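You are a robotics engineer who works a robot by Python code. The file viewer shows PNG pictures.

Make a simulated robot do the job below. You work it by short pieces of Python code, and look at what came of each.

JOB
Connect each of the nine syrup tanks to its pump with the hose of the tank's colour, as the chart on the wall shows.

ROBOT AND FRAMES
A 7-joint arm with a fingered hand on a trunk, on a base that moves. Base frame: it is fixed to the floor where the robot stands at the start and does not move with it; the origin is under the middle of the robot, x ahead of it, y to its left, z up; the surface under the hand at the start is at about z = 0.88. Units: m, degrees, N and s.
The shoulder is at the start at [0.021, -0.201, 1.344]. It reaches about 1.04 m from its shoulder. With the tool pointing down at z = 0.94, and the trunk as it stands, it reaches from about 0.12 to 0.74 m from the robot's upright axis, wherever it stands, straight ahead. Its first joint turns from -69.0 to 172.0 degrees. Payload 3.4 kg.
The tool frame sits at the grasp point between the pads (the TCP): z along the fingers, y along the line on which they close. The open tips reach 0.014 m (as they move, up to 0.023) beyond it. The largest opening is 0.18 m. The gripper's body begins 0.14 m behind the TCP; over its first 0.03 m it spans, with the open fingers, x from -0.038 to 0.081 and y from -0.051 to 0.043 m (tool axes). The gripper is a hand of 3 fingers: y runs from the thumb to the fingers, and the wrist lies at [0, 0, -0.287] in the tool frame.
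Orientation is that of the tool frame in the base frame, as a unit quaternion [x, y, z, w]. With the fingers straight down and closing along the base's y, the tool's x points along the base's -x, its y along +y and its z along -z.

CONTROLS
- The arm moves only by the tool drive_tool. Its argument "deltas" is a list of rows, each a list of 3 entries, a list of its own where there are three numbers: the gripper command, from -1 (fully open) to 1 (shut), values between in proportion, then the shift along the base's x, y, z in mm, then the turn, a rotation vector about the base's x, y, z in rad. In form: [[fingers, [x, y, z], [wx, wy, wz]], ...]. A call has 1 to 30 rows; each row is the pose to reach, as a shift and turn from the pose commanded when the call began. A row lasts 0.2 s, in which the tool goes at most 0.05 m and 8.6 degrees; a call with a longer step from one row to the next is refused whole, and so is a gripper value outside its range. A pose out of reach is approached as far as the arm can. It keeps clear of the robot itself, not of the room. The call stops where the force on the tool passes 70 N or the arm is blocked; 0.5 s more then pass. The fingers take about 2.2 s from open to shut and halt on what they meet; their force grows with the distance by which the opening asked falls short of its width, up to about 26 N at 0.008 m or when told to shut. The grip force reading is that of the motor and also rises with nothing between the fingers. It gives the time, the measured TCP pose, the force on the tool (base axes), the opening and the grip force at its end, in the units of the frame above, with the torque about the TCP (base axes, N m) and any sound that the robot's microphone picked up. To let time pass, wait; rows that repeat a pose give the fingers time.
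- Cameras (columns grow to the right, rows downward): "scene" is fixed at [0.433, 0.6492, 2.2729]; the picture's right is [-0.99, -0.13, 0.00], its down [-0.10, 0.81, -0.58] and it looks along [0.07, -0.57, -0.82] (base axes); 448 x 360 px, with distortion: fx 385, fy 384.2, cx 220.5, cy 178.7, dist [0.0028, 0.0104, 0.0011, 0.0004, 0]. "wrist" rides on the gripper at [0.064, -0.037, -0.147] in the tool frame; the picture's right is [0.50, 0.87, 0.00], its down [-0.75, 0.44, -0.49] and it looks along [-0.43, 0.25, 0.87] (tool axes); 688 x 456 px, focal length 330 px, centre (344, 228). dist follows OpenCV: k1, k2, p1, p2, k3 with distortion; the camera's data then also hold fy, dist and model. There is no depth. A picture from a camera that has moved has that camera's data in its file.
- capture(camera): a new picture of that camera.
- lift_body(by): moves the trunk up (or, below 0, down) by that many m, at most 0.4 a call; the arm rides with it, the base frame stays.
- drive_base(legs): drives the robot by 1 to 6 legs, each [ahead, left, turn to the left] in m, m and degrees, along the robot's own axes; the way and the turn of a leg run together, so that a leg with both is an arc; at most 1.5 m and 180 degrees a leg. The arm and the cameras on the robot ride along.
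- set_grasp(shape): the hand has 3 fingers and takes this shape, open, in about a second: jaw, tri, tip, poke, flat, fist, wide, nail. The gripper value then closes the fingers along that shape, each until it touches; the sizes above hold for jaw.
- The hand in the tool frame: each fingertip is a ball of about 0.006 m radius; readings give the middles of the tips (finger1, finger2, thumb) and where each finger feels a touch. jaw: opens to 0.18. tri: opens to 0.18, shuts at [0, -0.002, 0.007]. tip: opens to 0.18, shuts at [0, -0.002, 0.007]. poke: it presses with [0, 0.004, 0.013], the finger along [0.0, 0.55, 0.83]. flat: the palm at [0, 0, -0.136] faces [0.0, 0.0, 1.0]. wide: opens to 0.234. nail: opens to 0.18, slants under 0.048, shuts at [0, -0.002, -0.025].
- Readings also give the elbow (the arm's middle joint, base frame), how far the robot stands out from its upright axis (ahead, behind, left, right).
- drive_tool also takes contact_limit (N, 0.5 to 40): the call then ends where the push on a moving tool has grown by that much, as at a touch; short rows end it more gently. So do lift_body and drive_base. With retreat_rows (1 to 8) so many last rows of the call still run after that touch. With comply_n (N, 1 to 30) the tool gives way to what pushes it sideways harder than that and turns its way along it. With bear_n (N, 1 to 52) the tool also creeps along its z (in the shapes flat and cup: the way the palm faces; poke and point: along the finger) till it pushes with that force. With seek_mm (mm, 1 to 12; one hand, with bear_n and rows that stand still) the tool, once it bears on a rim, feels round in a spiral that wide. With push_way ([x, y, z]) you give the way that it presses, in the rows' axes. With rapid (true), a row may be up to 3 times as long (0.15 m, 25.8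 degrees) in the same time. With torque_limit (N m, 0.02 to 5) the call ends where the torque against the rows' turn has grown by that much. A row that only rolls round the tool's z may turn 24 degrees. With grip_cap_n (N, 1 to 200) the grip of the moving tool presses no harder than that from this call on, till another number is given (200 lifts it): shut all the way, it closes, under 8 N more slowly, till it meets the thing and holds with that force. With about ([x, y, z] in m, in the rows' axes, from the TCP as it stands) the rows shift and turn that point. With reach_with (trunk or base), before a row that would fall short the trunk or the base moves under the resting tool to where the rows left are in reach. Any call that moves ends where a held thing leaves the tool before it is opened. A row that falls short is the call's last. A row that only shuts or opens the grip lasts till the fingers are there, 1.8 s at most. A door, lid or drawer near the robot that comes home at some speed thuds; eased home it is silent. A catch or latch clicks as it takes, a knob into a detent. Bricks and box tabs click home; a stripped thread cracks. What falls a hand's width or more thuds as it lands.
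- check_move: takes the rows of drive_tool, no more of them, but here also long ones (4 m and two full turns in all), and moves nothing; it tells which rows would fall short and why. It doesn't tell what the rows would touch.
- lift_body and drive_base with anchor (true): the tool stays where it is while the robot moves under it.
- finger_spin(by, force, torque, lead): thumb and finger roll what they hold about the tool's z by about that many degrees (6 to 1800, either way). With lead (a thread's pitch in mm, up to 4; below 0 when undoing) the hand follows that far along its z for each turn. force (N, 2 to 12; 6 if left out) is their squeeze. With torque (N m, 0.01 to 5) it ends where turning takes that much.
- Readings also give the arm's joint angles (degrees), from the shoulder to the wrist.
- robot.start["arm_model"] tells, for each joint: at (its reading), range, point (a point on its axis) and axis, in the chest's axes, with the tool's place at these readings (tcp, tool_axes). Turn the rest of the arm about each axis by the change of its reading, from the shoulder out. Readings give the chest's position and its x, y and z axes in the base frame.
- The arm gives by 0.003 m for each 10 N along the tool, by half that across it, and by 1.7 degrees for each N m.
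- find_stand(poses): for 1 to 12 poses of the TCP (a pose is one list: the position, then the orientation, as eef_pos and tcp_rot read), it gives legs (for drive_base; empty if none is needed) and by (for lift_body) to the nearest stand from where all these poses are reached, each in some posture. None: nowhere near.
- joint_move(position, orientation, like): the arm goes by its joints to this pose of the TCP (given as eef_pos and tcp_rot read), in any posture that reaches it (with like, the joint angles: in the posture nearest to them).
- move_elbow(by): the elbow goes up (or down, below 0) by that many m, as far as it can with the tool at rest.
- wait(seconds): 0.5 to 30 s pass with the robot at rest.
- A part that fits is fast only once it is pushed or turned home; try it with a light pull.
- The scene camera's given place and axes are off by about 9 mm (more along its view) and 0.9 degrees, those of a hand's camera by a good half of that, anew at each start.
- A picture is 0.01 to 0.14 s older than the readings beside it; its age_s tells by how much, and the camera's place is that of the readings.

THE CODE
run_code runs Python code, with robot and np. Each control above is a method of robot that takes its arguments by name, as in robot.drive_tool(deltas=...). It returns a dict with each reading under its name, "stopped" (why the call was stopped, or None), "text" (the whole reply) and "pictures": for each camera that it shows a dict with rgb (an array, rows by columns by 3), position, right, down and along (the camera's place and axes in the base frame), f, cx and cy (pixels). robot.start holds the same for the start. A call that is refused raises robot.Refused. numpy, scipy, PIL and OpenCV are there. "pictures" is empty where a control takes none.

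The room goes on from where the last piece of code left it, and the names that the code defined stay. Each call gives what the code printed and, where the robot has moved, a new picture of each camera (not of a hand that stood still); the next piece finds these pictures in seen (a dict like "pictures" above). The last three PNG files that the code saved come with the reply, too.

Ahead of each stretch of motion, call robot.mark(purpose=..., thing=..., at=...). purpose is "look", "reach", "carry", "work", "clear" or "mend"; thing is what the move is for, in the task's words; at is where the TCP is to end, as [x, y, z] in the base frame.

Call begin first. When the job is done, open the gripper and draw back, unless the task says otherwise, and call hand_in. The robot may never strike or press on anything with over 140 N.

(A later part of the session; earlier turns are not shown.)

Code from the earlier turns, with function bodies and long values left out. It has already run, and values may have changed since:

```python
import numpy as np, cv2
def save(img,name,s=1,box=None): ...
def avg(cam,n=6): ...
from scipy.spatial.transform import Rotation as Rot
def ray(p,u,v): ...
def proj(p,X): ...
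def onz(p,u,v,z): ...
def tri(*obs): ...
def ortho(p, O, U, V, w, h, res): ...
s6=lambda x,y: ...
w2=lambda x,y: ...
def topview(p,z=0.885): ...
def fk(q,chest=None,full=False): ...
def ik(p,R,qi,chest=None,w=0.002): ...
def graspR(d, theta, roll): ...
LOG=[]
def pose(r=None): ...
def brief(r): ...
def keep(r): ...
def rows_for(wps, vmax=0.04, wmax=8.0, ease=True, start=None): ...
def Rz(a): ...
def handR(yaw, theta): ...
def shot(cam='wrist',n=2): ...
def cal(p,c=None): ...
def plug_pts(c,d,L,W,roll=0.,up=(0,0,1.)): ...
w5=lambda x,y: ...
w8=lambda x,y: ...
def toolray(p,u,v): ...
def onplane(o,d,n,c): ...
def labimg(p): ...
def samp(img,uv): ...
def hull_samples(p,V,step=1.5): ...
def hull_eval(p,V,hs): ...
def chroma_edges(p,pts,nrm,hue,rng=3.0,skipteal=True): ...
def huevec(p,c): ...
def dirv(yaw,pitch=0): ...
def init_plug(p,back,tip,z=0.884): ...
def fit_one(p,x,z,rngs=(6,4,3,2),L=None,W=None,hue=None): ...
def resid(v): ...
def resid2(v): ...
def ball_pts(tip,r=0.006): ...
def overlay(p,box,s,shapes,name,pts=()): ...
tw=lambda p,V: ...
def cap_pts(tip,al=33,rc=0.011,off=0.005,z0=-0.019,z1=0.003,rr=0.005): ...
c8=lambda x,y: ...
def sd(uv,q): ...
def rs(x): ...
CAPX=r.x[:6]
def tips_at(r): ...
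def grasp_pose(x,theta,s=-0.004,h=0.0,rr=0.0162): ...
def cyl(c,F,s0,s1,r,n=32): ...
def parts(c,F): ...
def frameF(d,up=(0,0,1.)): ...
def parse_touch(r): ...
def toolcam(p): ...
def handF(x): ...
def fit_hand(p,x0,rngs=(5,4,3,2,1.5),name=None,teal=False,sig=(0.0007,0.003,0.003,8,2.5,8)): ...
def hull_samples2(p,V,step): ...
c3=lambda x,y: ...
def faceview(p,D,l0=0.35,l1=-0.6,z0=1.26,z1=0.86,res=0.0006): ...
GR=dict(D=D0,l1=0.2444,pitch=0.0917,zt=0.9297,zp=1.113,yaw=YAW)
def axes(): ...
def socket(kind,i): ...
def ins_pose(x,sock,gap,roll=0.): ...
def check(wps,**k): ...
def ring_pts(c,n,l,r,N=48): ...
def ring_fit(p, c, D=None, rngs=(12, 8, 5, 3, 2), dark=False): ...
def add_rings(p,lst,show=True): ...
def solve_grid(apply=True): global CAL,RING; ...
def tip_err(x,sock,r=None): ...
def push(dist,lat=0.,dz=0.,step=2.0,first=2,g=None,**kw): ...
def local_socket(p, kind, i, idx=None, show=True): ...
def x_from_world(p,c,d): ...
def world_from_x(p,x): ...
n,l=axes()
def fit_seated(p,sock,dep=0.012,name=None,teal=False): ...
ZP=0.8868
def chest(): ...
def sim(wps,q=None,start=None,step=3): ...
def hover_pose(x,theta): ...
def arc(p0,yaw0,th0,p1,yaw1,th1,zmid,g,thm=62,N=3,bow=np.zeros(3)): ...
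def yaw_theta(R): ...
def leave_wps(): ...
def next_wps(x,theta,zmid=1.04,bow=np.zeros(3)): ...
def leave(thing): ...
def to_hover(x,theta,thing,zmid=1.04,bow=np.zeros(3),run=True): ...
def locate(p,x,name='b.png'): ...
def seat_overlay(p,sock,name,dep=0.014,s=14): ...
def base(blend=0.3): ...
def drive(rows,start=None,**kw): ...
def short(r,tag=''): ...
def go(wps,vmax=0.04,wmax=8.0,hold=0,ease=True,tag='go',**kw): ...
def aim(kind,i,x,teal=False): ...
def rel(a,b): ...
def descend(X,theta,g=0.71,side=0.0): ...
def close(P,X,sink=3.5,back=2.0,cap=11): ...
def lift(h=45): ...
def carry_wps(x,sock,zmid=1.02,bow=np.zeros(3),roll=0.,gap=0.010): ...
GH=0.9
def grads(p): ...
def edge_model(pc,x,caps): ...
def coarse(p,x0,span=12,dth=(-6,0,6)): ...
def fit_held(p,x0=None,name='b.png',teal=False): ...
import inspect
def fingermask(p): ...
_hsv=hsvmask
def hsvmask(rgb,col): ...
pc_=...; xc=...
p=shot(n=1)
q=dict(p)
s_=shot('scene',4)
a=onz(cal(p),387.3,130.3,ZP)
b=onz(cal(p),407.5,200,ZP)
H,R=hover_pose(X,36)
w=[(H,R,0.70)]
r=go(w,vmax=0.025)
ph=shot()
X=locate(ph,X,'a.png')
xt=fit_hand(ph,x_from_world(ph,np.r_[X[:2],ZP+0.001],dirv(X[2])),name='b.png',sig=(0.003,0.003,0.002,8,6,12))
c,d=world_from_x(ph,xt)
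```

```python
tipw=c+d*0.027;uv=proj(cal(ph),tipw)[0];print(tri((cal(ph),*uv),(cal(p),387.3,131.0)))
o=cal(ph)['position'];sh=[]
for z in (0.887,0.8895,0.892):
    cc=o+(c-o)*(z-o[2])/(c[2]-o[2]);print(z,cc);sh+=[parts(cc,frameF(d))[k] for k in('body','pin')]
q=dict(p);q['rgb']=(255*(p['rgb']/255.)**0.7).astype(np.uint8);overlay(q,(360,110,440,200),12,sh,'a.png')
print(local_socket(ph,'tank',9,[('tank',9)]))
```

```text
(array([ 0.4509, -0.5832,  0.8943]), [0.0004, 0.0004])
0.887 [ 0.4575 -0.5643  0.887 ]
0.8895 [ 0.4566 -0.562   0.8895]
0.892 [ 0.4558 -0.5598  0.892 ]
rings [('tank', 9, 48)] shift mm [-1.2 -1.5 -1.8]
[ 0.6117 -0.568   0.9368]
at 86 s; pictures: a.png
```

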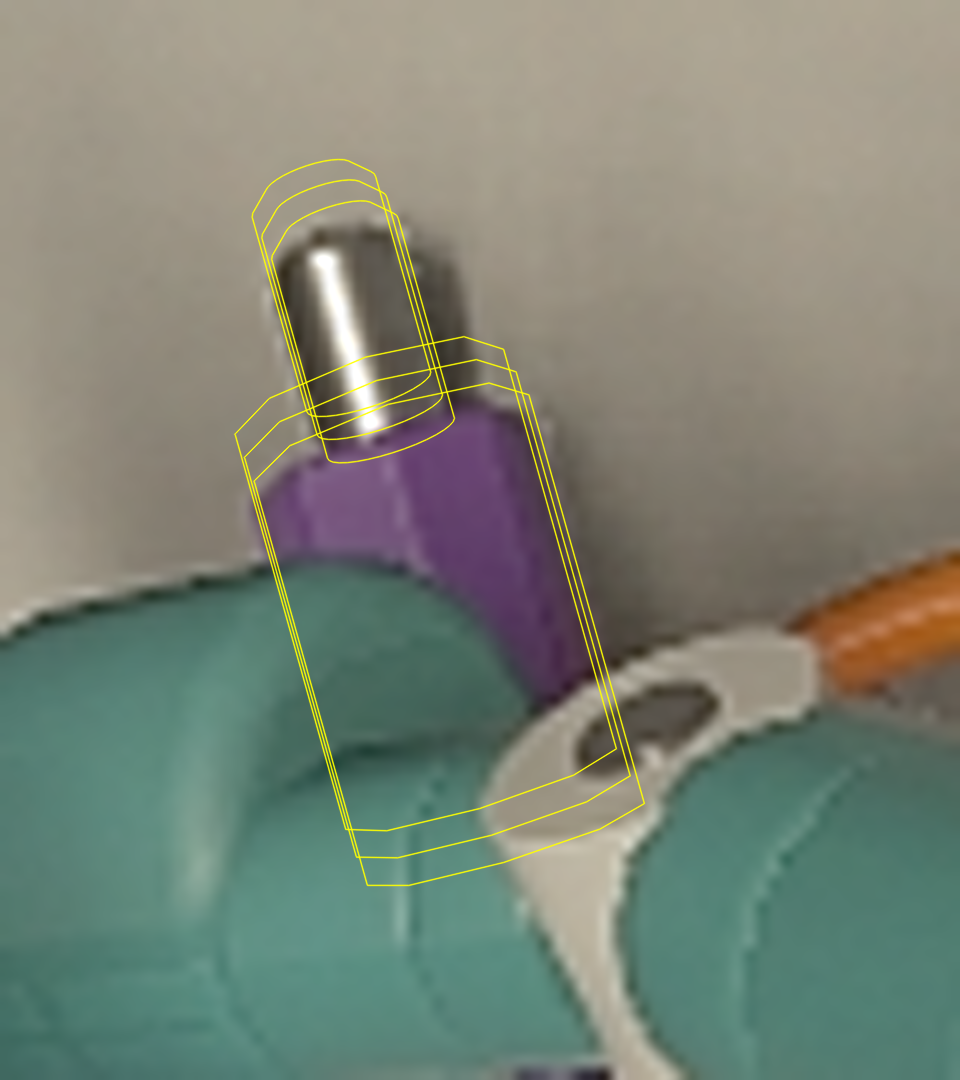

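```python
Fp=frameF(d)
for uv in((380,196),(366,227)): print(((onz(cal(ph),*uv,0.883)-c)@Fp*1000).round(1))
X=np.r_[c[:2],261.0];P,R=grasp_pose(X,36,s=-0.004,h=0.004)
r=go([(P+[0,0,0.022],R,0.71),(P+[0,0,0.006],R,0.71)],vmax=0.015,tag='over')
r=go([(P+[0,0,-0.001],R,0.71)],vmax=0.002,ease=False,contact_limit=2.5,tag='touch')
p_,Rm=pose();print([((p_+Rm@np.array(t)-c)@Fp*1000).round(1).tolist() for t in r['fingertips']])
r=close(P,X,sink=1.5,back=0.5,cap=5)
def pix(p,x): F=handF(x);return proj(toolcam(p),[x[:3]-F[:,0]*0.013,x[:3]-F[:,0]*0.022]).round(1).ravel()
pc_=shot(n=1);xc=fit_held(pc_,[0,0.003,0.010,34],'a.png');print(pix(pc_,xc))
r=lift(10);pc_=shot(n=1);xc=fit_held(pc_,xc,'b.png');print(pix(pc_,xc))
r=keep(robot.wait(seconds=3));short(r,'wait');print(r['fingertips']);pc_=shot(n=1);xc=fit_held(pc_,xc,'c.png');print(pix(pc_,xc))
```

```text
[ -9.   -9.8 -11.2]
[-14.   12.8 -11.5]
over t 88.0 pos [0.4567, -0.5551, 0.9068] F [0.5, -0.6, -0.1] w 0.026 grip 0.0 [] 
touch t 89.7 pos [0.4565, -0.5532, 0.9018] F [0.1, -0.9, 2.1] w 0.0262 grip 0.0 [] STOP: stopped in row 4: the force on the tool changed by as much as was asked; the commanded pose now lies on the ro
[[-3.5, -16.2, -2.8], [-5.5, 17.3, -4.8], [12.3, 0.5, 21.2]]
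close t 91.3 pos [0.4578, -0.5544, 0.9001] F [0.4, 0.3, 1.0] w 0.0171 grip 4.7 ['mean force: [0.05, 0.45, 0.61]', 'touch: [[0.0071, 0.005, 0.0075], [-0.0093, 0.0059, 0.0076], [-0.0001, -0.0069, 0.0076]]'] 
   tips [[0.012, 0.0055, 0.0053], [-0.0126, 0.0067, 0.0071], [0.0006, -0.0116, 0.0055]]
hand fit [ 0.0012  0.0021  0.0095 32.0237 -1.6206  0.1637] sd [0.0003 0.0002 0.0009 0.4977 0.3088 1.9553] n [76, 30, 34, 14] rms 0.36 tip [ 0.002  -0.0122  0.0324]
   slide 1.5 mm; touches in plug frame [[-4.1, -6.5, -0.4], [-4.9, 9.8, -1.2], [2.1, 0.8, 9.6]]
[362.6 212.3 371.1 223.8]
lift t 92.6 pos [0.456, -0.5518, 0.9096] F [0.2, 0.5, 0.1] w 0.017 grip 4.8 ['touch: [[0.008, 0.0048, 0.0071], [-0.0087, 0.0063, 0.0076], [-0.0003, -0.007, 0.0077]]'] 
   tips [[0.0132, 0.0055, 0.0068], [-0.0126, 0.0067, 0.0071], [0.0006, -0.0116, 0.0055]]
hand fit [ 0.0006  0.0007  0.0105 32.3992 -0.77    0.3578] sd [0.0003 0.0002 0.0007 0.4979 0.2728 1.8086] n [86, 29, 56, 8] rms 0.34 tip [ 0.0009 -0.0137  0.0333]
   slide 1.2 mm; touches in plug frame [[-5.7, -7.9, -0.8], [-6.3, 8.8, -2.4], [1.0, 0.5, 8.8]]
[363.7 212.4 372.5 223.8]
wait t 95.6 pos [0.456, -0.5517, 0.9094] F [0.5, -0.1, -0.5] w 0.017 grip 5.0 ['mean force: [0.04, 0.18, -0.12]', 'touch: [[0.0075, 0.005, 0.0067], [-0.0082, 0.0059, 0.0067], [0.0007, -0.0071, 0.0081]]'] 
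[[0.0132, 0.0055, 0.0068], [-0.0126, 0.0067, 0.0071], [0.0006, -0.0116, 0.0055]]
hand fit [ 0.0003  0.0008  0.0109 32.4686 -0.9282  0.929 ] sd [0.0003 0.0002 0.0008 0.5241 0.2921 1.8637] n [85, 28, 50, 6] rms 0.36 tip [ 0.0008 -0.0137  0.0336]
   slide 1.0 mm; touches in plug frame [[-6.3, -7.6, -0.7], [-7.0, 8.1, -1.4], [1.3, -0.7, 8.8]]
[363.6 212.4 372.4 223.8]
at 96 s; pictures: scene, wrist, a.png, b.png, c.png
```

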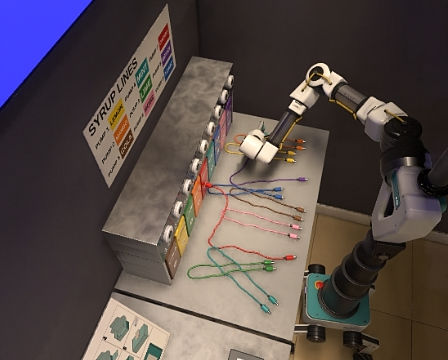

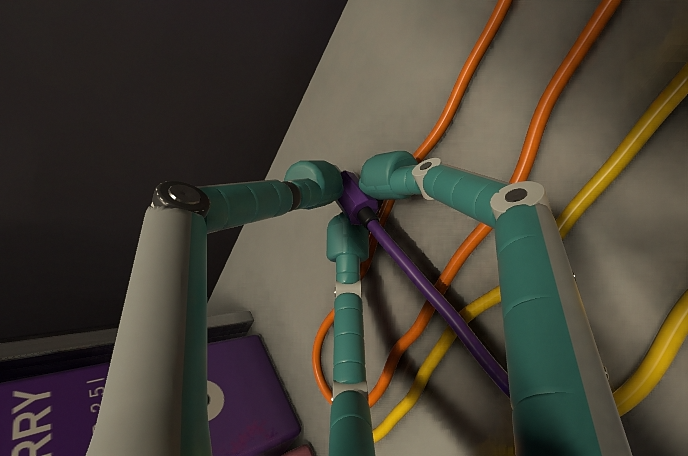

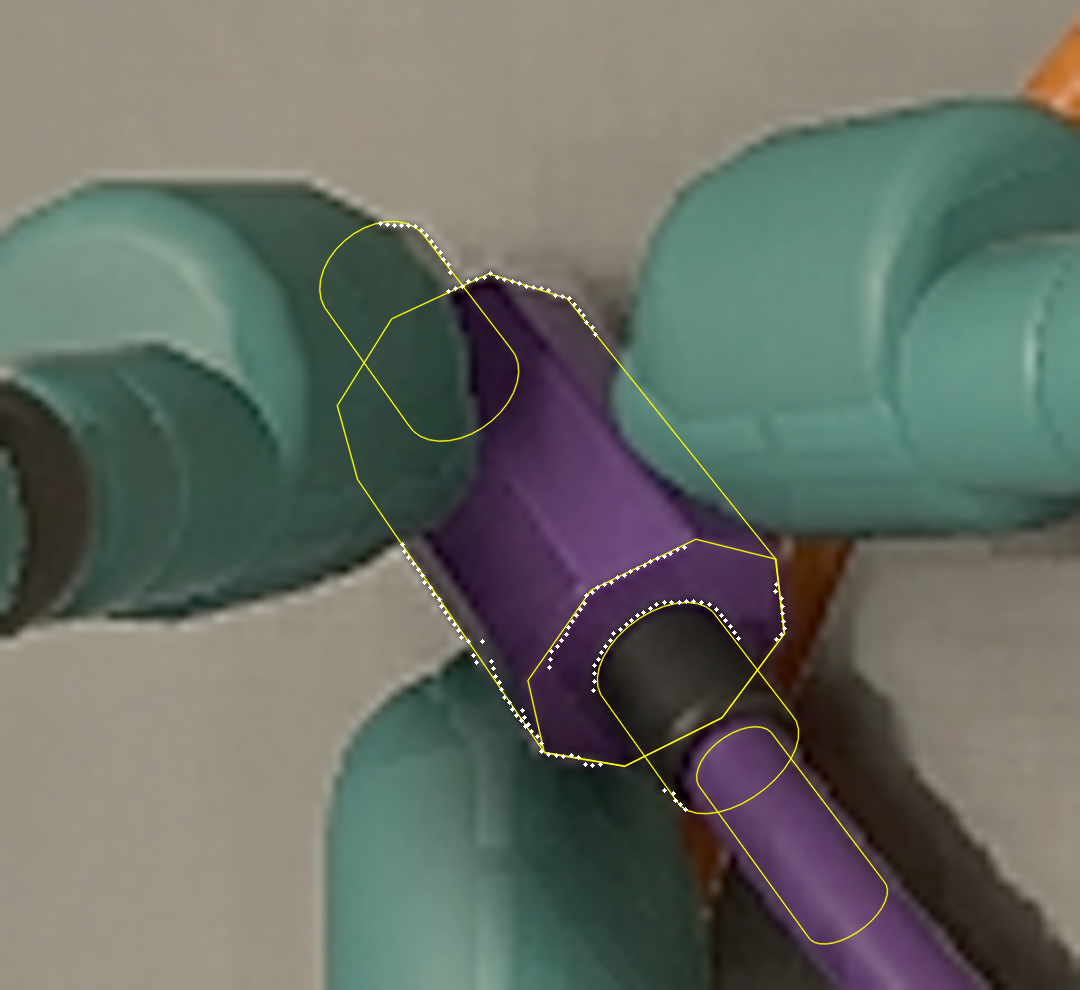

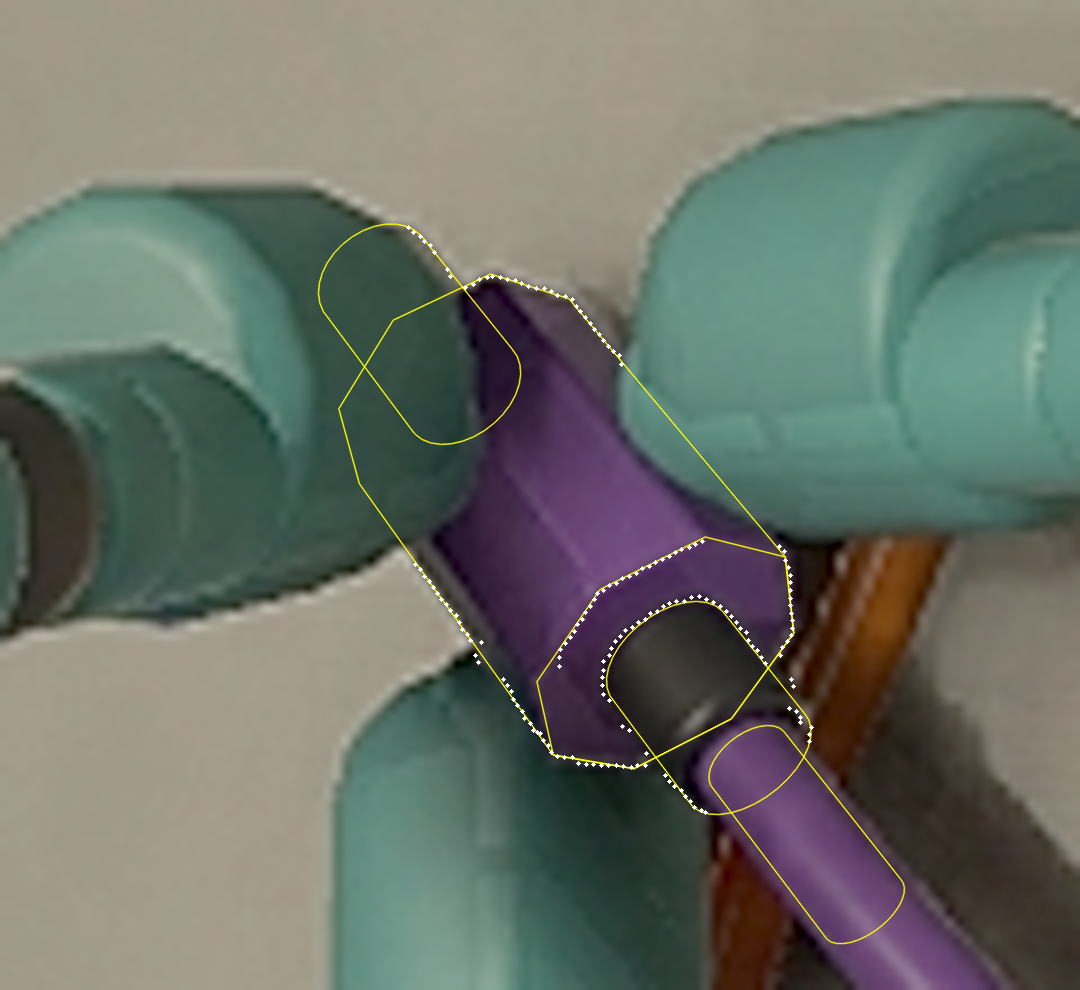

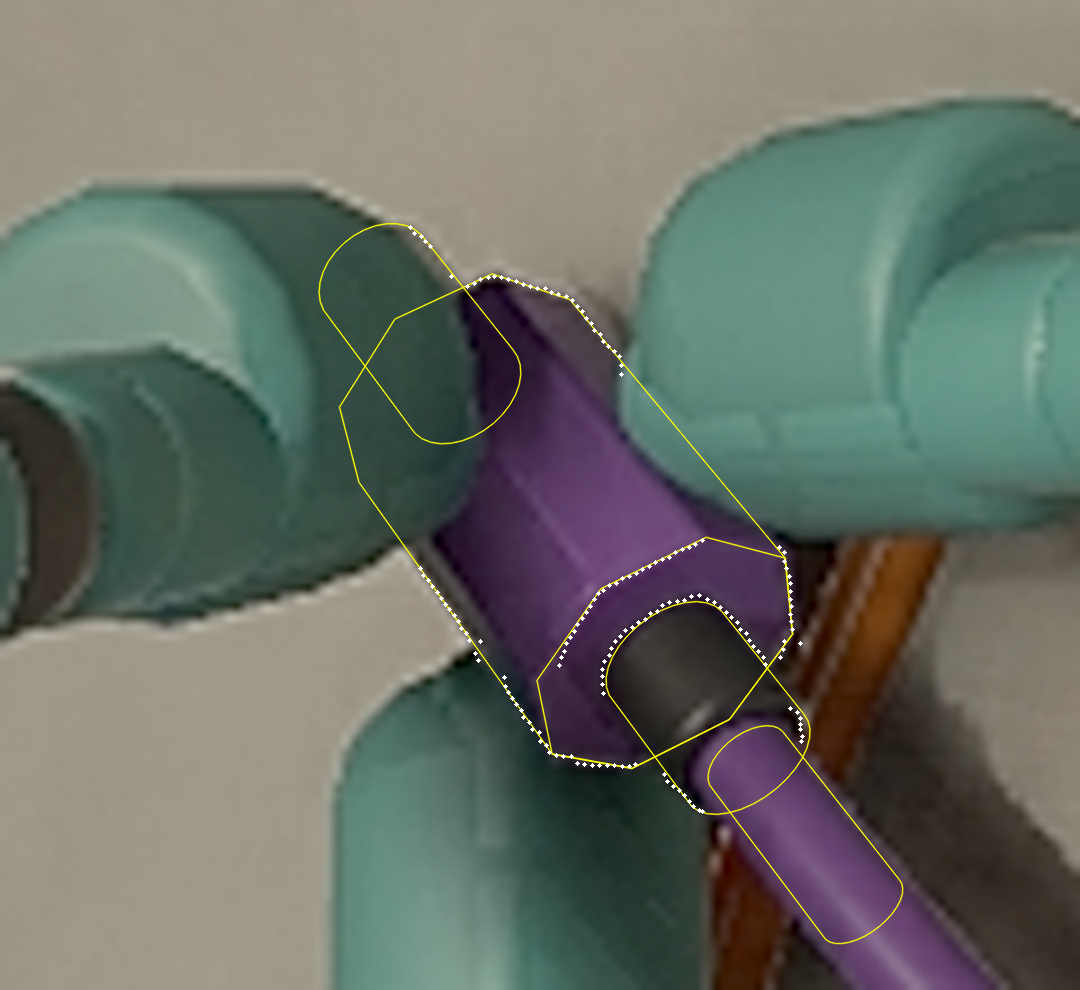

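```python
robot.mark(purpose='carry',thing='purple hose, first plug, to the purple tank',at=ins_pose(xc,socket('tank',9),-0.012)[0].tolist())
p_,Rm=pose();y0,t0=yaw_theta(Rm);Pq,Rq=ins_pose(xc,socket('tank',9),0.010);P1=Pq-n*0.04+[0,0,0.005]
w=arc(p_,y0,t0,P1,360+GR['yaw'],xc[3],0.955,GH,thm=44)+[(P1,Rq,GH),(Pq,Rq,GH)];sim(w)
r=go(w[:2],tag='carry1');print(r['elbow'],r['fingertips'])
pc_=shot(n=1)
if not r['stopped'] and r['fingertips'][2][1]<-0.009:
    r=go(w[2:],tag='carry2');print(r['elbow'],r['fingertips'],r['stands out']);pa=shot(n=1)
    x1=fit_held(pc_,xc,'c.png');print(pix(pc_,x1))
    SK=local_socket(pa,'tank',9);xa=fit_held(pa,x1);print(pix(pa,xa),tip_err(xa,SK))
else: x1=fit_held(pc_,xc,'c.png');print(pix(pc_,x1))
```

```text
14 rows; ik err 0.000; wrist-rack 0.210; elbow-wall 0.114; wrist-wall 0.211; elbow-rack 0.420; joint margin 11 end q [  90.   89. -135.   96.  -47.  -17.  -39.]
carry1 t 97.5 pos [0.4911, -0.5533, 0.9546] F [-0.5, 0.4, -0.1] w 0.0166 grip 5.5 ['touch: [[0.0081, 0.0051, 0.0066], [-0.0095, 0.0057, 0.0067], [-0.0003, -0.0058, 0.0078]]'] 
[0.099, -0.5772, 1.3147] [[0.0127, 0.0047, 0.0055], [-0.0126, 0.0067, 0.0071], [0.0, -0.0097, 0.0053]]
carry2 t 100.4 pos [0.5664, -0.5624, 0.9454] F [0.3, -0.5, 0.3] w 0.0159 grip 5.0 ['touch: [[0.0082, 0.0038, 0.0073], [-0.0092, 0.0056, 0.0064], [0.0, -0.0051, 0.009]]'] 
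[0.0441, -0.5847, 1.3217] [[0.012, 0.0049, 0.0069], [-0.0134, 0.0054, 0.0068], [-0.0003, -0.0085, 0.0055]] [0.584, 0.258, 0.237, 0.671]
hand fit [  0.0014   0.0031   0.0084  33.4873  -4.3215 -15.5902] sd [0.0003 0.0002 0.0008 0.4571 0.3051 1.6931] n [83, 31, 67, 18] rms 0.46 tip [ 0.0033 -0.0122  0.0305]
   slide 2.0 mm; touches in plug frame [[-3.3, -7.7, 0.7], [-4.8, 9.9, 0.2], [3.1, 1.2, 9.1]]
[365.3 213.  374.  225.2]
rings [('tank', 7, 37), ('tank', 8, 48), ('tank', 9, 28)] shift mm [-2.1 -0.5 -0. ]
hand fit [ 0.0003  0.0048  0.0124 42.9014 -8.5099  3.2772] sd [0.0003 0.0002 0.0009 0.7993 0.3079 3.009 ] n [64, 31, 45, 29] rms 0.36 tip [ 0.0043 -0.0132  0.0321]
   slide -0.4 mm; touches in plug frame [[-1.7, -8.1, 3.9], [-6.1, 8.9, 3.2], [4.3, 1.1, 9.2]]
[366.8 212.6 376.  225.5] (array([-10.6312,  -5.1559,   1.2397]), array([-7.3795, 10.0673]))
at 101 s; pictures: scene, wrist, c.png, b.png
```

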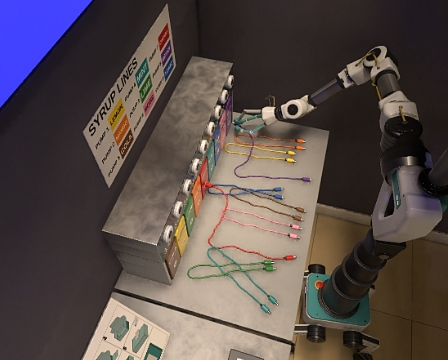

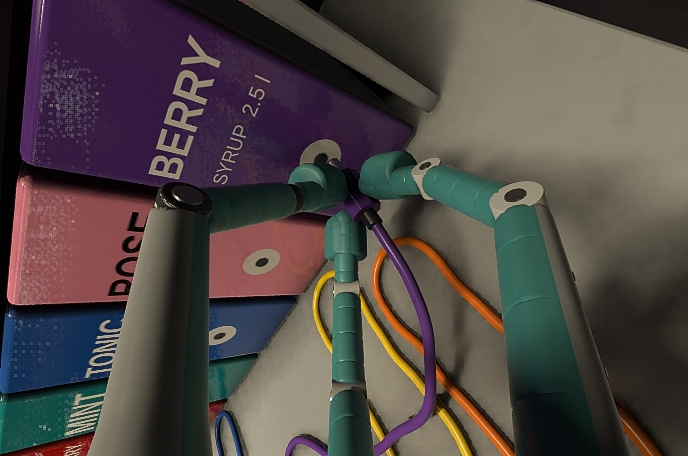

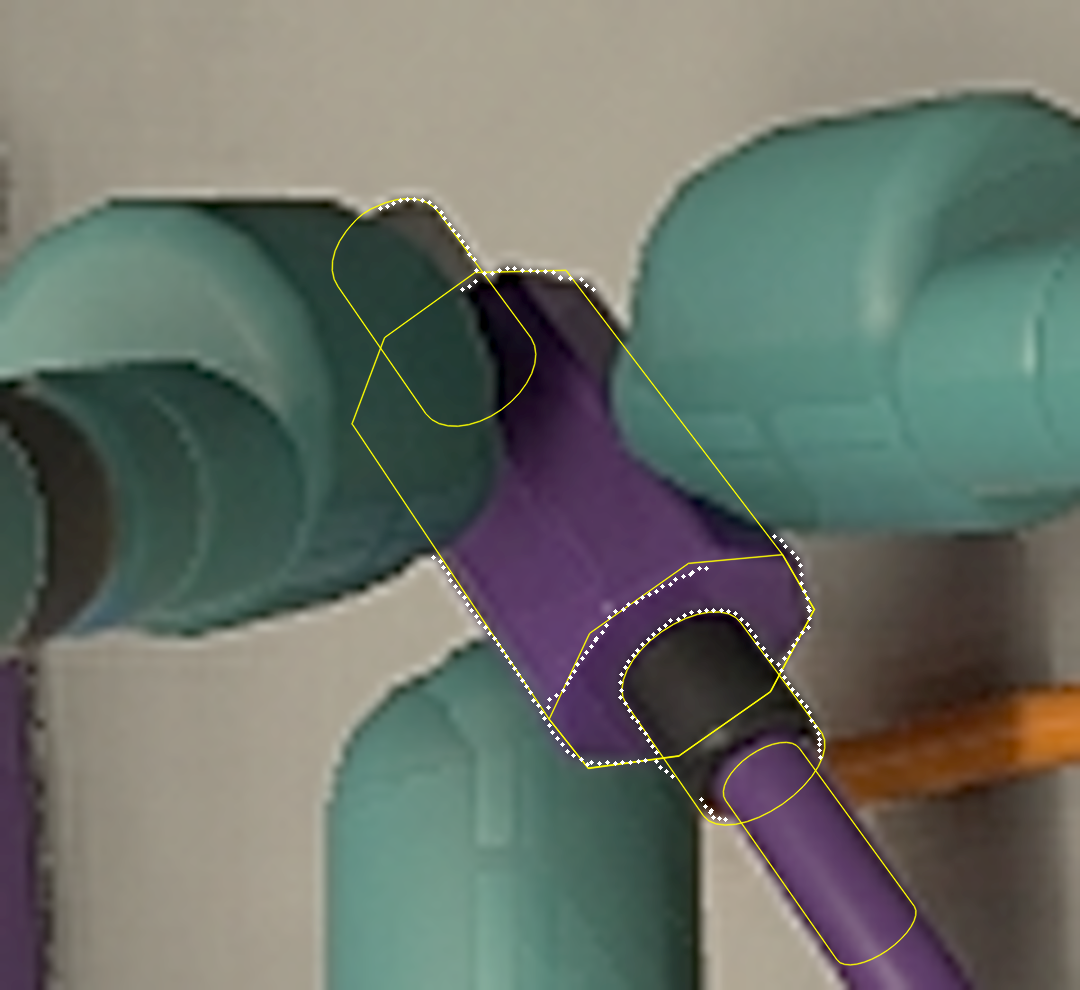

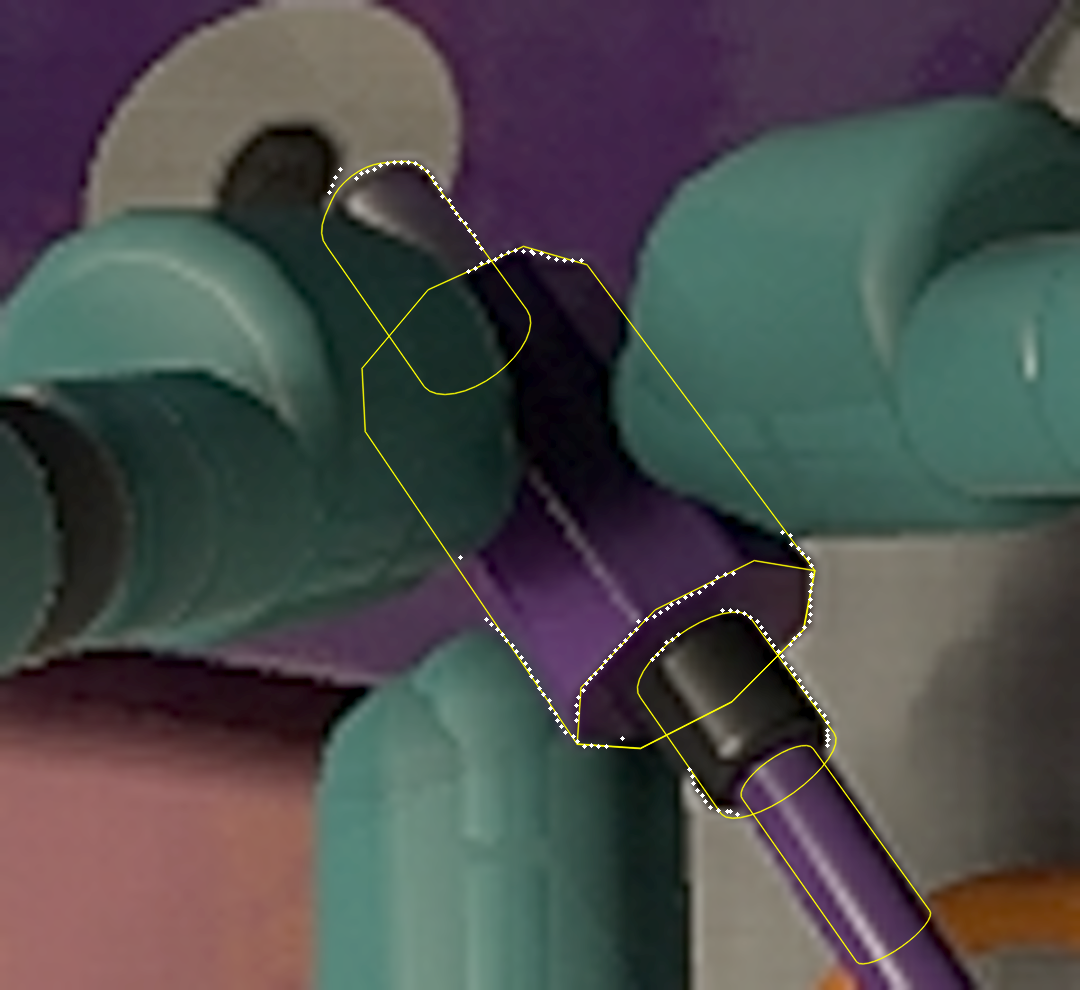

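```python
print(inspect.getsource(fit_hand)[:10] if False else '')
P,R=ins_pose(xa,SK,0.007)
r=go([(P,R,GH)],vmax=0.003,wmax=2.0,tag='square');print(r['fingertips'],r['stands out'])
pa=shot(n=1);SK=local_socket(pa,'tank',9);xa=fit_held(pa,xa);print(pix(pa,xa),tip_err(xa,SK))
```

```text
square t 104.4 pos [0.5665, -0.5619, 0.945] F [-0.8, -1.0, 0.1] w 0.0134 grip 5.0 ['touch: [[0.0077, 0.0064, 0.0127], [-0.0084, 0.0061, 0.0134], -]'] STOP: stopped in row 1: the held thing left the tool; the commanded pose is now the measured one
[[0.0107, 0.0039, 0.0061], [-0.011, 0.0035, 0.0055], [0.0001, -0.0077, 0.005]] [0.584, 0.258, 0.237, 0.671]
rings [('tank', 7, 34), ('tank', 8, 48), ('tank', 9, 26)] shift mm [-2.2 -0.5  0.1]
hand fit [ 0.0006  0.0055  0.0121 42.8287 -4.4279 19.9531] sd [0.0004 0.0003 0.0011 0.9326 0.4337 3.3202] n [41, 16, 66, 18] rms 0.54 tip [ 0.0025 -0.0123  0.0323]
   slide 1.0 mm; touches in plug frame [[-0.1, -7.5, -0.3], [-0.6, 8.6, -0.6], None]
[368.8 212.4 378.5 224.3] (array([-10.0278,  -2.4349,  -1.1754]), array([-3.1412,  8.9582]))
at 104 s; pictures: scene, wrist, b.png
```

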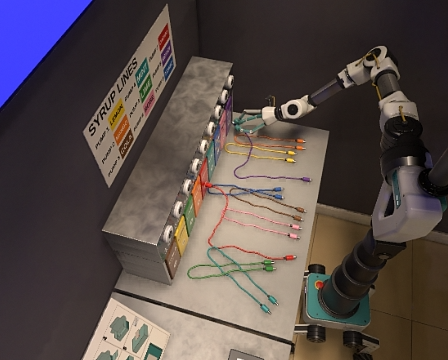

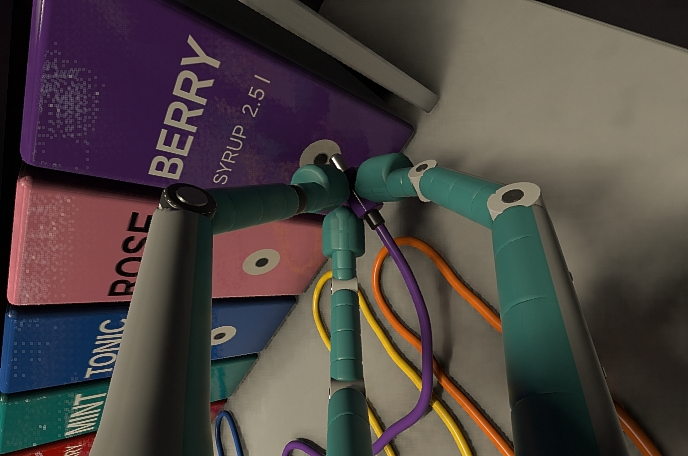

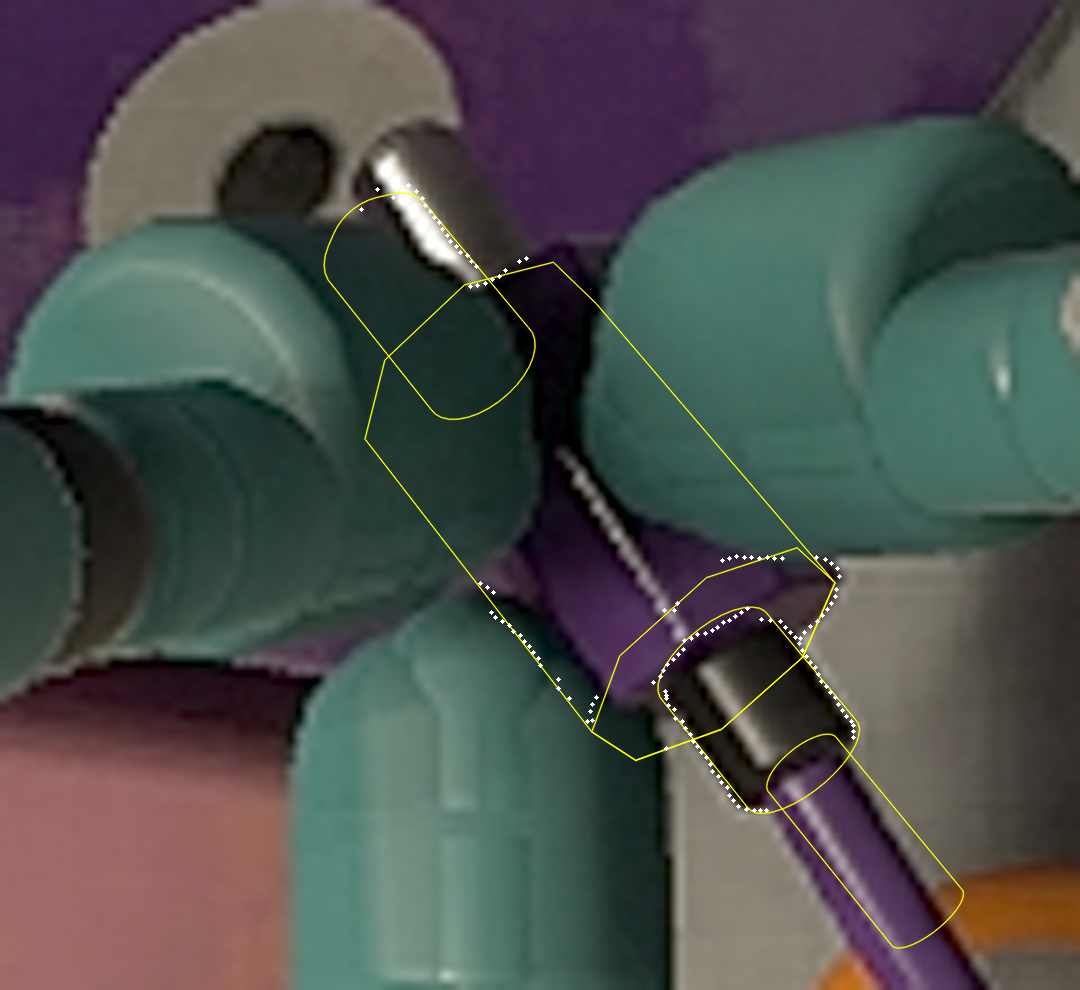

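```python
pa=shot(n=3)
def multi(p,starts,name='b.png',teal=False):
    pc=toolcam(p);gx,gy=grads(p);caps=[proj(pc,np.vstack([cap_pts(p['tips'][i],*CAPX),ball_pts(p['tips'][i])])) for i in (0,2)];out=[]
    import io,contextlib
    for x0 in starts:
        with contextlib.redirect_stdout(io.StringIO()):
            x=fit_hand(p,coarse(p,x0,span=7,dth=(0,)),rngs=(3,2,1.5),teal=teal,sig=(0.001,0.003,0.003,8,5,10))
        q,nn=edge_model(pc,x,caps);Pp=parts(x[:3],handF(x));hs=hull_samples2(pc,Pp['pin'],1.5);qq=hull_eval(pc,Pp['pin'],hs);ok=(sd(proj(pc,Pp['body']),qq)>1)&(sd(caps[1],qq)>2)
        q=np.vstack([q,qq[ok]]);nn=np.vstack([nn,hs[ok,3:]])
        g=np.linalg.norm(samp(gx,q)*nn[:,0:1]+samp(gy,q)*nn[:,1:2],axis=1);out.append((np.sqrt(np.minimum(g,4)).mean(),x))
    out.sort(key=lambda a:-a[0])
    for s,x in out[:4]: print(round(s,3),x)
    return fit_hand(p,out[0][1],rngs=(1.5,),name=name,teal=teal,sig=(0.001,0.003,0.003,8,5,10))
xa=multi(pa,[np.array([0,0.005,0.014,t,y,0]) for t in (48,54,60) for y in (-6,-12,-18)])
print(tip_err(xa,SK),((np.array(parse_touch(pa['r'])[:2])-xa[:3])@handF(xa)*1000).round(1),((pa['tips']-xa[:3])@handF(xa)*1000).round(1))
```

```text
1.886 [  0.0006   0.0072   0.0175  45.9875 -16.3574 -18.4195]
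1.872 [  0.0005   0.0072   0.0176  56.5248 -16.4155  19.1863]
1.864 [  0.0006   0.007    0.017   54.8307 -15.8052  12.7699]
1.858 [-0.0001  0.0059  0.0143 53.8372 -9.3511 14.1118]
hand fit [  0.0007   0.007    0.017   48.5027 -15.6821  -9.7764] sd [0.0003 0.0002 0.0008 0.577  0.3445 1.7625] n [51, 27, 64, 37] rms 0.49 tip [ 0.0079 -0.0133  0.0333]
(array([-9.2166, -8.1523, -0.2031]), array([-14.4721,  18.1905])) [[-0.3 -7.8  2.4]
 [-3.9  7.7  4.8]] [[ -1.6 -12.4   8.4]
 [ -7.4   8.   12.8]
 [  3.7  -1.6  18.6]]
at 104 s; pictures: b.png
```

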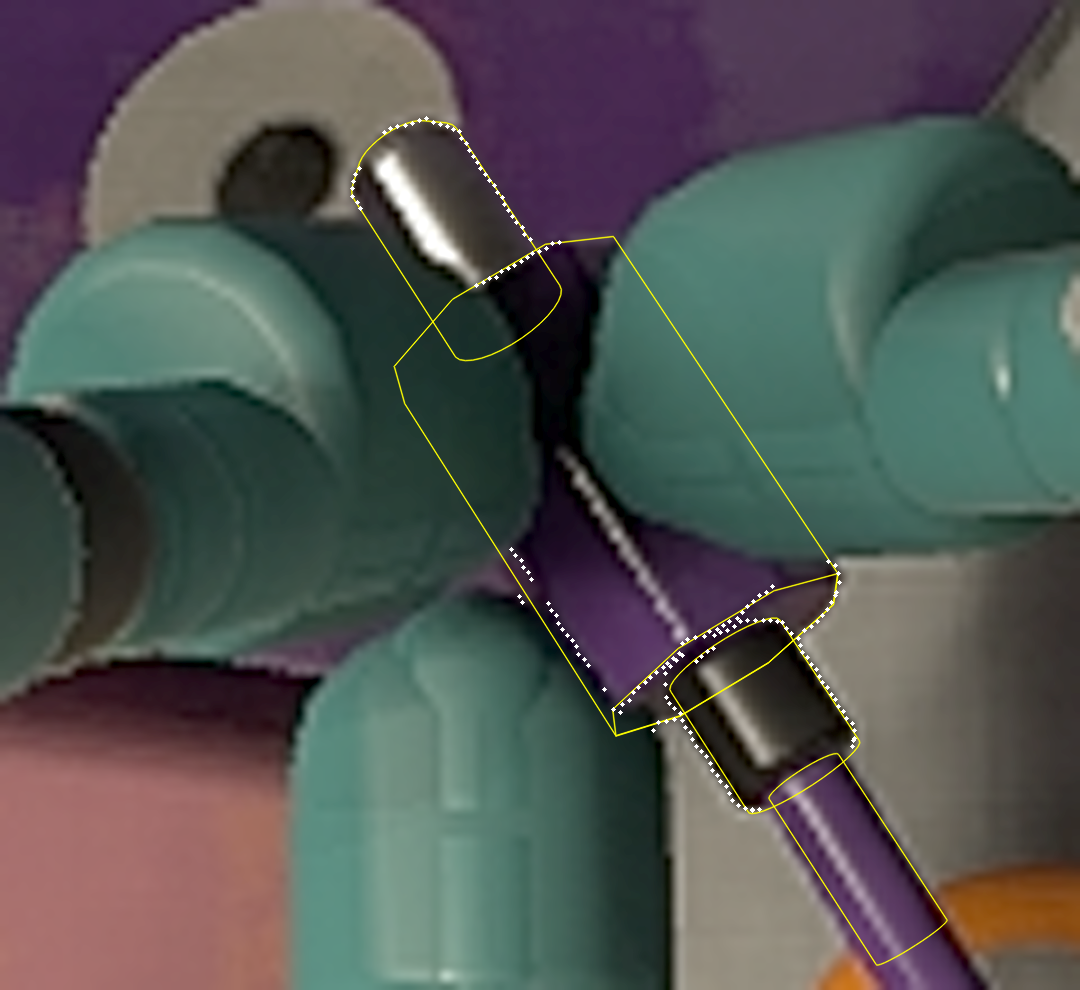

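```python
q=dict(pa);q['rgb']=(255*(pa['rgb']/255.)**0.5).astype(np.uint8)
save(q['rgb'],'a.png',14,(320,145,400,240))
xb=fit_hand(pa,np.array([0.0006,0.007,0.017,54.8,-15.8,12.8]),rngs=(1.5,1.5),name='b.png',sig=(0.001,0.003,0.003,8,5,10))
print(tip_err(xb,SK),((np.array(parse_touch(pa['r'])[:2])-xb[:3])@handF(xb)*1000).round(1),((pa['tips']-xb[:3])@handF(xb)*1000).round(1))
```

```text
hand fit [  0.0007   0.0069   0.0165  53.5936 -15.5725   9.1363] sd [0.0003 0.0002 0.0007 1.4047 0.3552 4.6483] n [55, 30, 64, 38] rms 0.49 tip [ 0.0079 -0.0134  0.0329]
(array([-9.4767, -8.1218,  0.131 ]), array([-14.3924,  18.0323])) [[-0.1 -6.6  4.4]
 [-3.8  8.8  1.5]] [[-1.5 -8.9 11.6]
 [-7.3 11.8  8.9]
 [ 3.8  4.7 17.6]]
at 104 s; pictures: a.png, b.png
```

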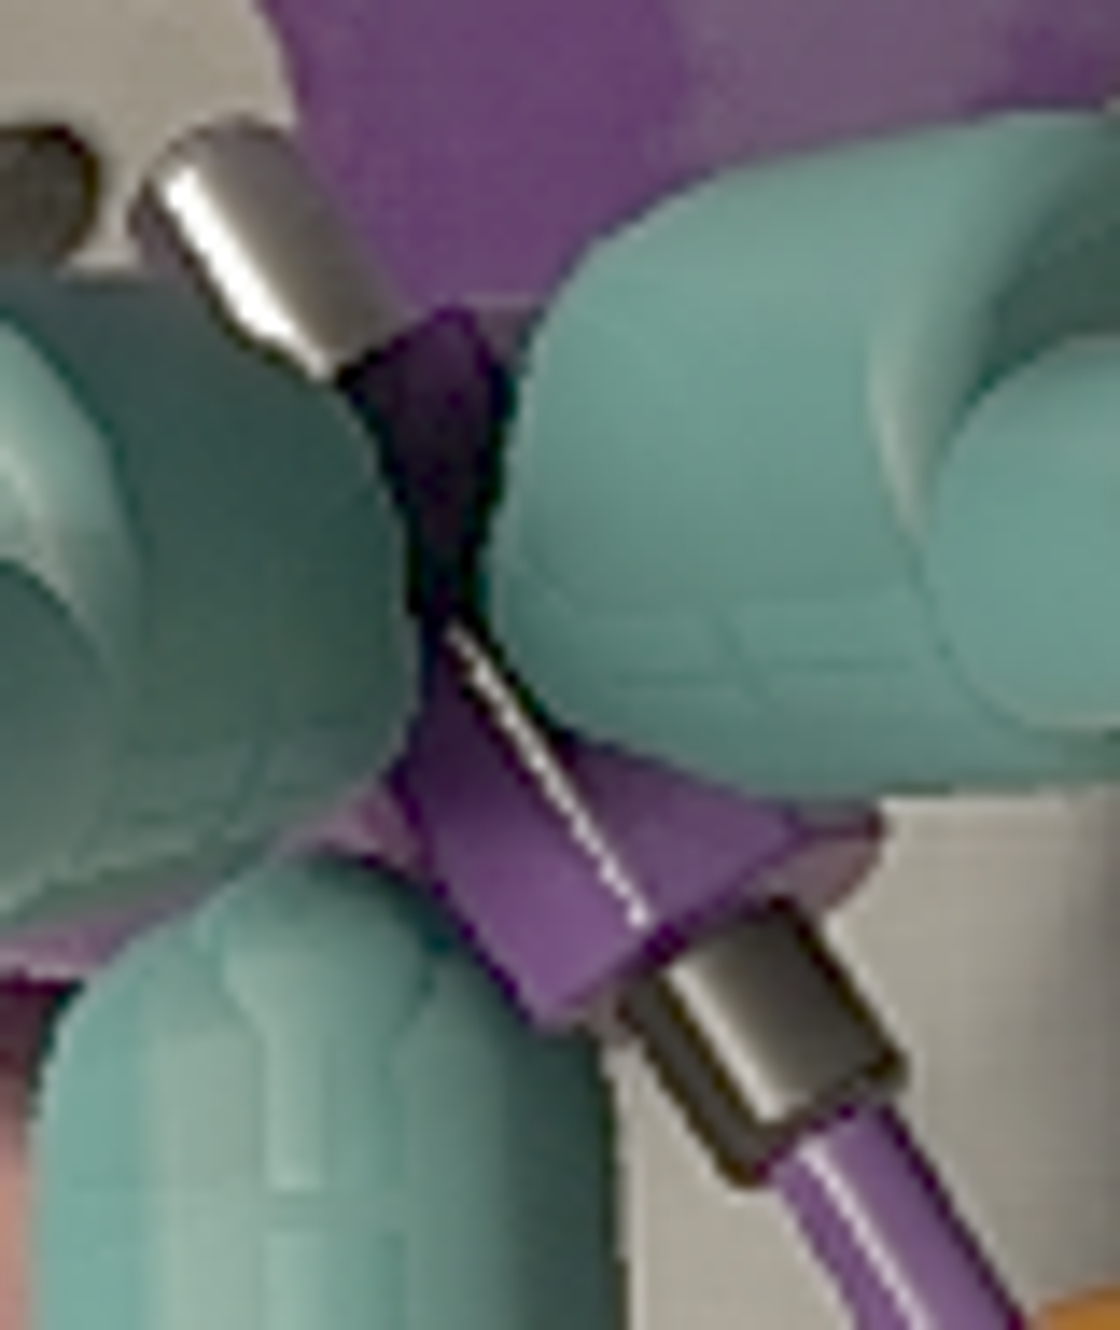

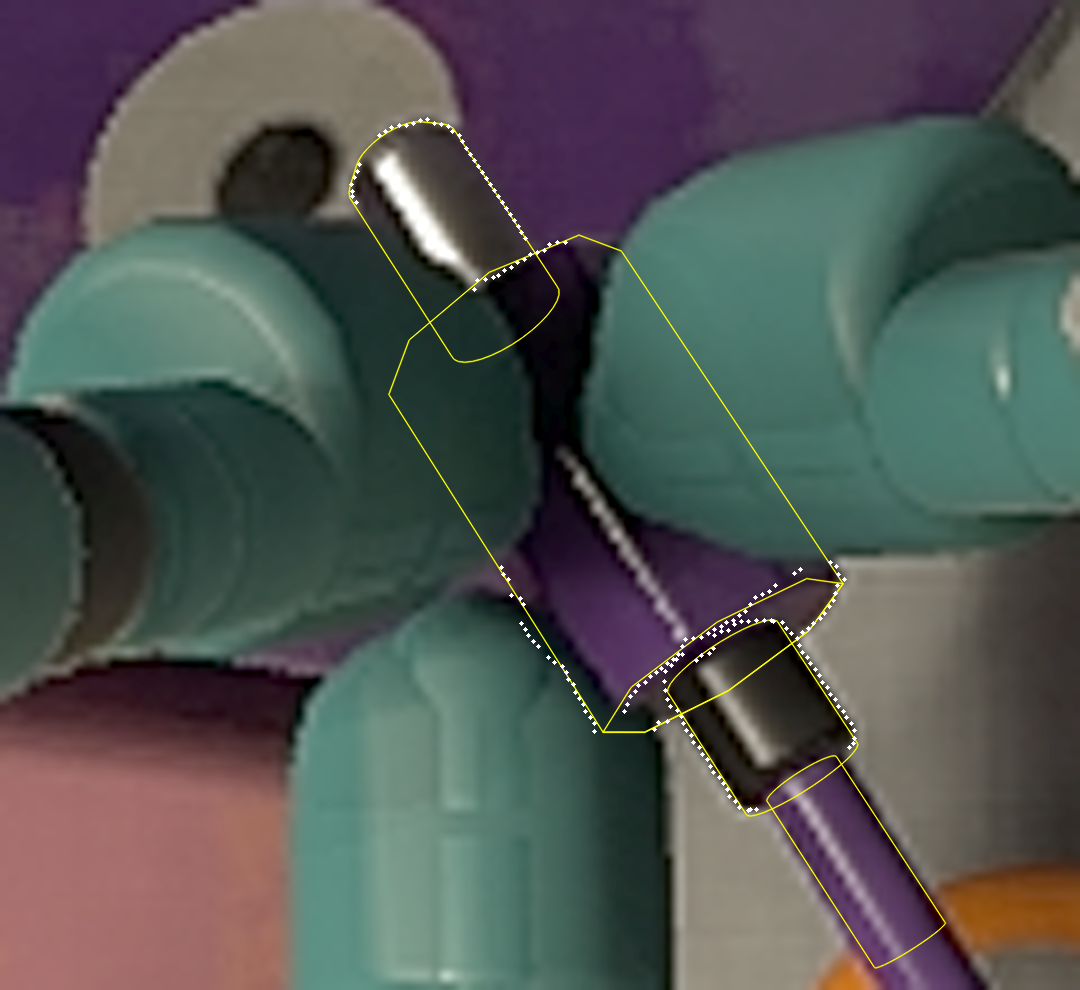

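```python
def dirx(F):
    d=F[:,0];return np.degrees(np.arctan2(-d[1],d[2])),-np.degrees(np.arcsin(d[0]))
th_,yw_=dirx(handF(xb))
def handF(x):
    t=np.radians(x[3]);d=np.array([0,-np.sin(t),np.cos(t)]);u=np.array([0,-np.cos(t),-np.sin(t)])
    return np.stack([d,np.cross(u,d),u],1)@Rot.from_euler('ZX',[x[4],x[5]],degrees=True).as_matrix()
xb=np.r_[xb[:3],th_,yw_,0];print(xb,tip_err(xb,SK))
def drift(wps,r0,theta=35,**k):
    st=pose(r0);rows=rows_for(wps,start=st,**k);q=np.array(r0['joint angles'],float);ch=(np.array(r0['chest position']),np.array(r0['chest axes']).T)
    q,_=ik(*st,q,ch);Q=[q]
    for g,dp,w_ in rows:
        q,e=ik(st[0]+np.array(dp)/1000,Rot.from_rotvec(w_).as_matrix()@st[1],q,ch);Q.append(q)
    F=handF([0,0,0,theta,0,0]);tot=np.zeros(3);Q=np.array(Q)
    for a,b in zip(Q[:-1],Q[1:]):
        m=(a+b)/2;v=(b-a)/0.2;h=0.05;pm,Rm=fk(m,ch);bias=(fk(m+v*h,ch)[0]+fk(m-v*h,ch)[0]-2*pm)/h**2
        tot+=-(F.T@Rm.T@bias)*0.2
    return len(rows),tot.round(3),np.abs(np.diff(Q,axis=0)).max(0).round(0)
byt=lambda t:[r for r in LOG if abs(r['time']-t)<0.05][0]
r0=byt(11.3);P_,R_=pose(byt(23.2));print('#1',drift([([0.38,-0.05,1.02],handR(245,50),1),([0.49,-0.14,1.02],handR(305,45),1),(P_,R_,1)],r0))
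for nm,a,b in(('#3',67.4,73.7),('#4',81.5,83.7),('#5a',95.6,97.5),('#5b',97.5,100.4)):
    r0=byt(a);p0,R0_=pose(r0);p1,R1=pose(byt(b));y0,t0=yaw_theta(R0_);y1,t1=yaw_theta(R1)
    print(nm,drift([((p0+p1)/2+[0,0,0.015],handR((y0+y1)/2,(t0+t1)/2+3),1),(p1,R1,1)],r0))
```

```text
[  0.0007   0.0069   0.0165  51.0599 -15.37     0.    ] (array([-9.4767, -8.1218,  0.131 ]), array([-14.3924,  18.0323]))
#1 (21, array([ 0.333,  0.239, -0.08 ]), array([ 5.,  7.,  6.,  4., 13.,  7.,  9.]))
#3 (16, array([ 0.159,  0.051, -0.099]), array([ 1.,  4.,  2.,  3.,  7.,  5., 10.]))
#4 (9, array([ 0.117,  0.025, -0.059]), array([3., 4., 1., 6., 5., 5., 9.]))
#5a (7, array([ 0.127,  0.012, -0.039]), array([3., 5., 1., 5., 6., 6., 6.]))
#5b (8, array([0.363, 0.105, 0.311]), array([ 1.,  3.,  1.,  8., 19., 10., 15.]))
at 104 s; pictures: none, as the robot has not moved
```

```python
import time
xs_=xb.copy();o=toolcam(pa)['position'];v=xs_[:3]-o;xs_[:3]-=v/np.linalg.norm(v)*0.0015
def pose_for(x,sock,gap,pitch=0.,yaw=0.):
    n,l=axes();F=handF(np.r_[x[:5],0]);R=frameF(dirv(GR['yaw']+yaw,pitch))@F.T
    return sock-n*gap-R@(x[:3]+F[:,0]*0.027),R
P,R=pose_for(xs_,SK,0.004,pitch=4,yaw=-2);sim([(P,R,GH)])
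r=go([(P,R,GH)],vmax=0.005,wmax=4.0,tag='square');print(r['fingertips'],r['stands out'])
t0=time.time();pa=shot(n=1)
if not r['stopped']:
    xa=fit_hand(pa,coarse(pa,xb,span=7,dth=(0,)),rngs=(3,2,1.5),name='b.png',sig=(0.001,0.002,0.002,6,4,10));SK=local_socket(pa,'tank',9);print(tip_err(xa,SK),time.time()-t0)
```

```text
4 rows; ik err 0.000; wrist-rack 0.230; elbow-wall 0.120; wrist-wall 0.175; elbow-rack 0.543; joint margin 26 end q [  89.   88. -120.   85.  -69.   18.  -25.]
square t 106.9 pos [0.5753, -0.5586, 0.9527] F [0.4, -0.3, 0.3] w 0.0091 grip 0.1 [] 
[[0.0087, 0.0045, 0.0067], [-0.0087, 0.0049, 0.0081], [0.0003, -0.011, 0.0073]] [0.595, 0.258, 0.237, 0.658]
hand fit [  0.001    0.0089   0.0288  50.1064 -12.6542 -10.912 ] sd [ 0.0008  0.0006  0.002   1.7655  1.1853 10.5899] n [16, 2, 0, 24] rms 0.62 tip [ 0.007  -0.0114  0.0457]
rings [('tank', 7, 14), ('tank', 8, 48), ('tank', 9, 39)] shift mm [-2.1 -1.4  0.9]
(array([  3.6805,   6.144 , -12.3008]), array([0.4199, 3.1312])) 3.2285330295562744
at 107 s; pictures: scene, wrist, b.png
```

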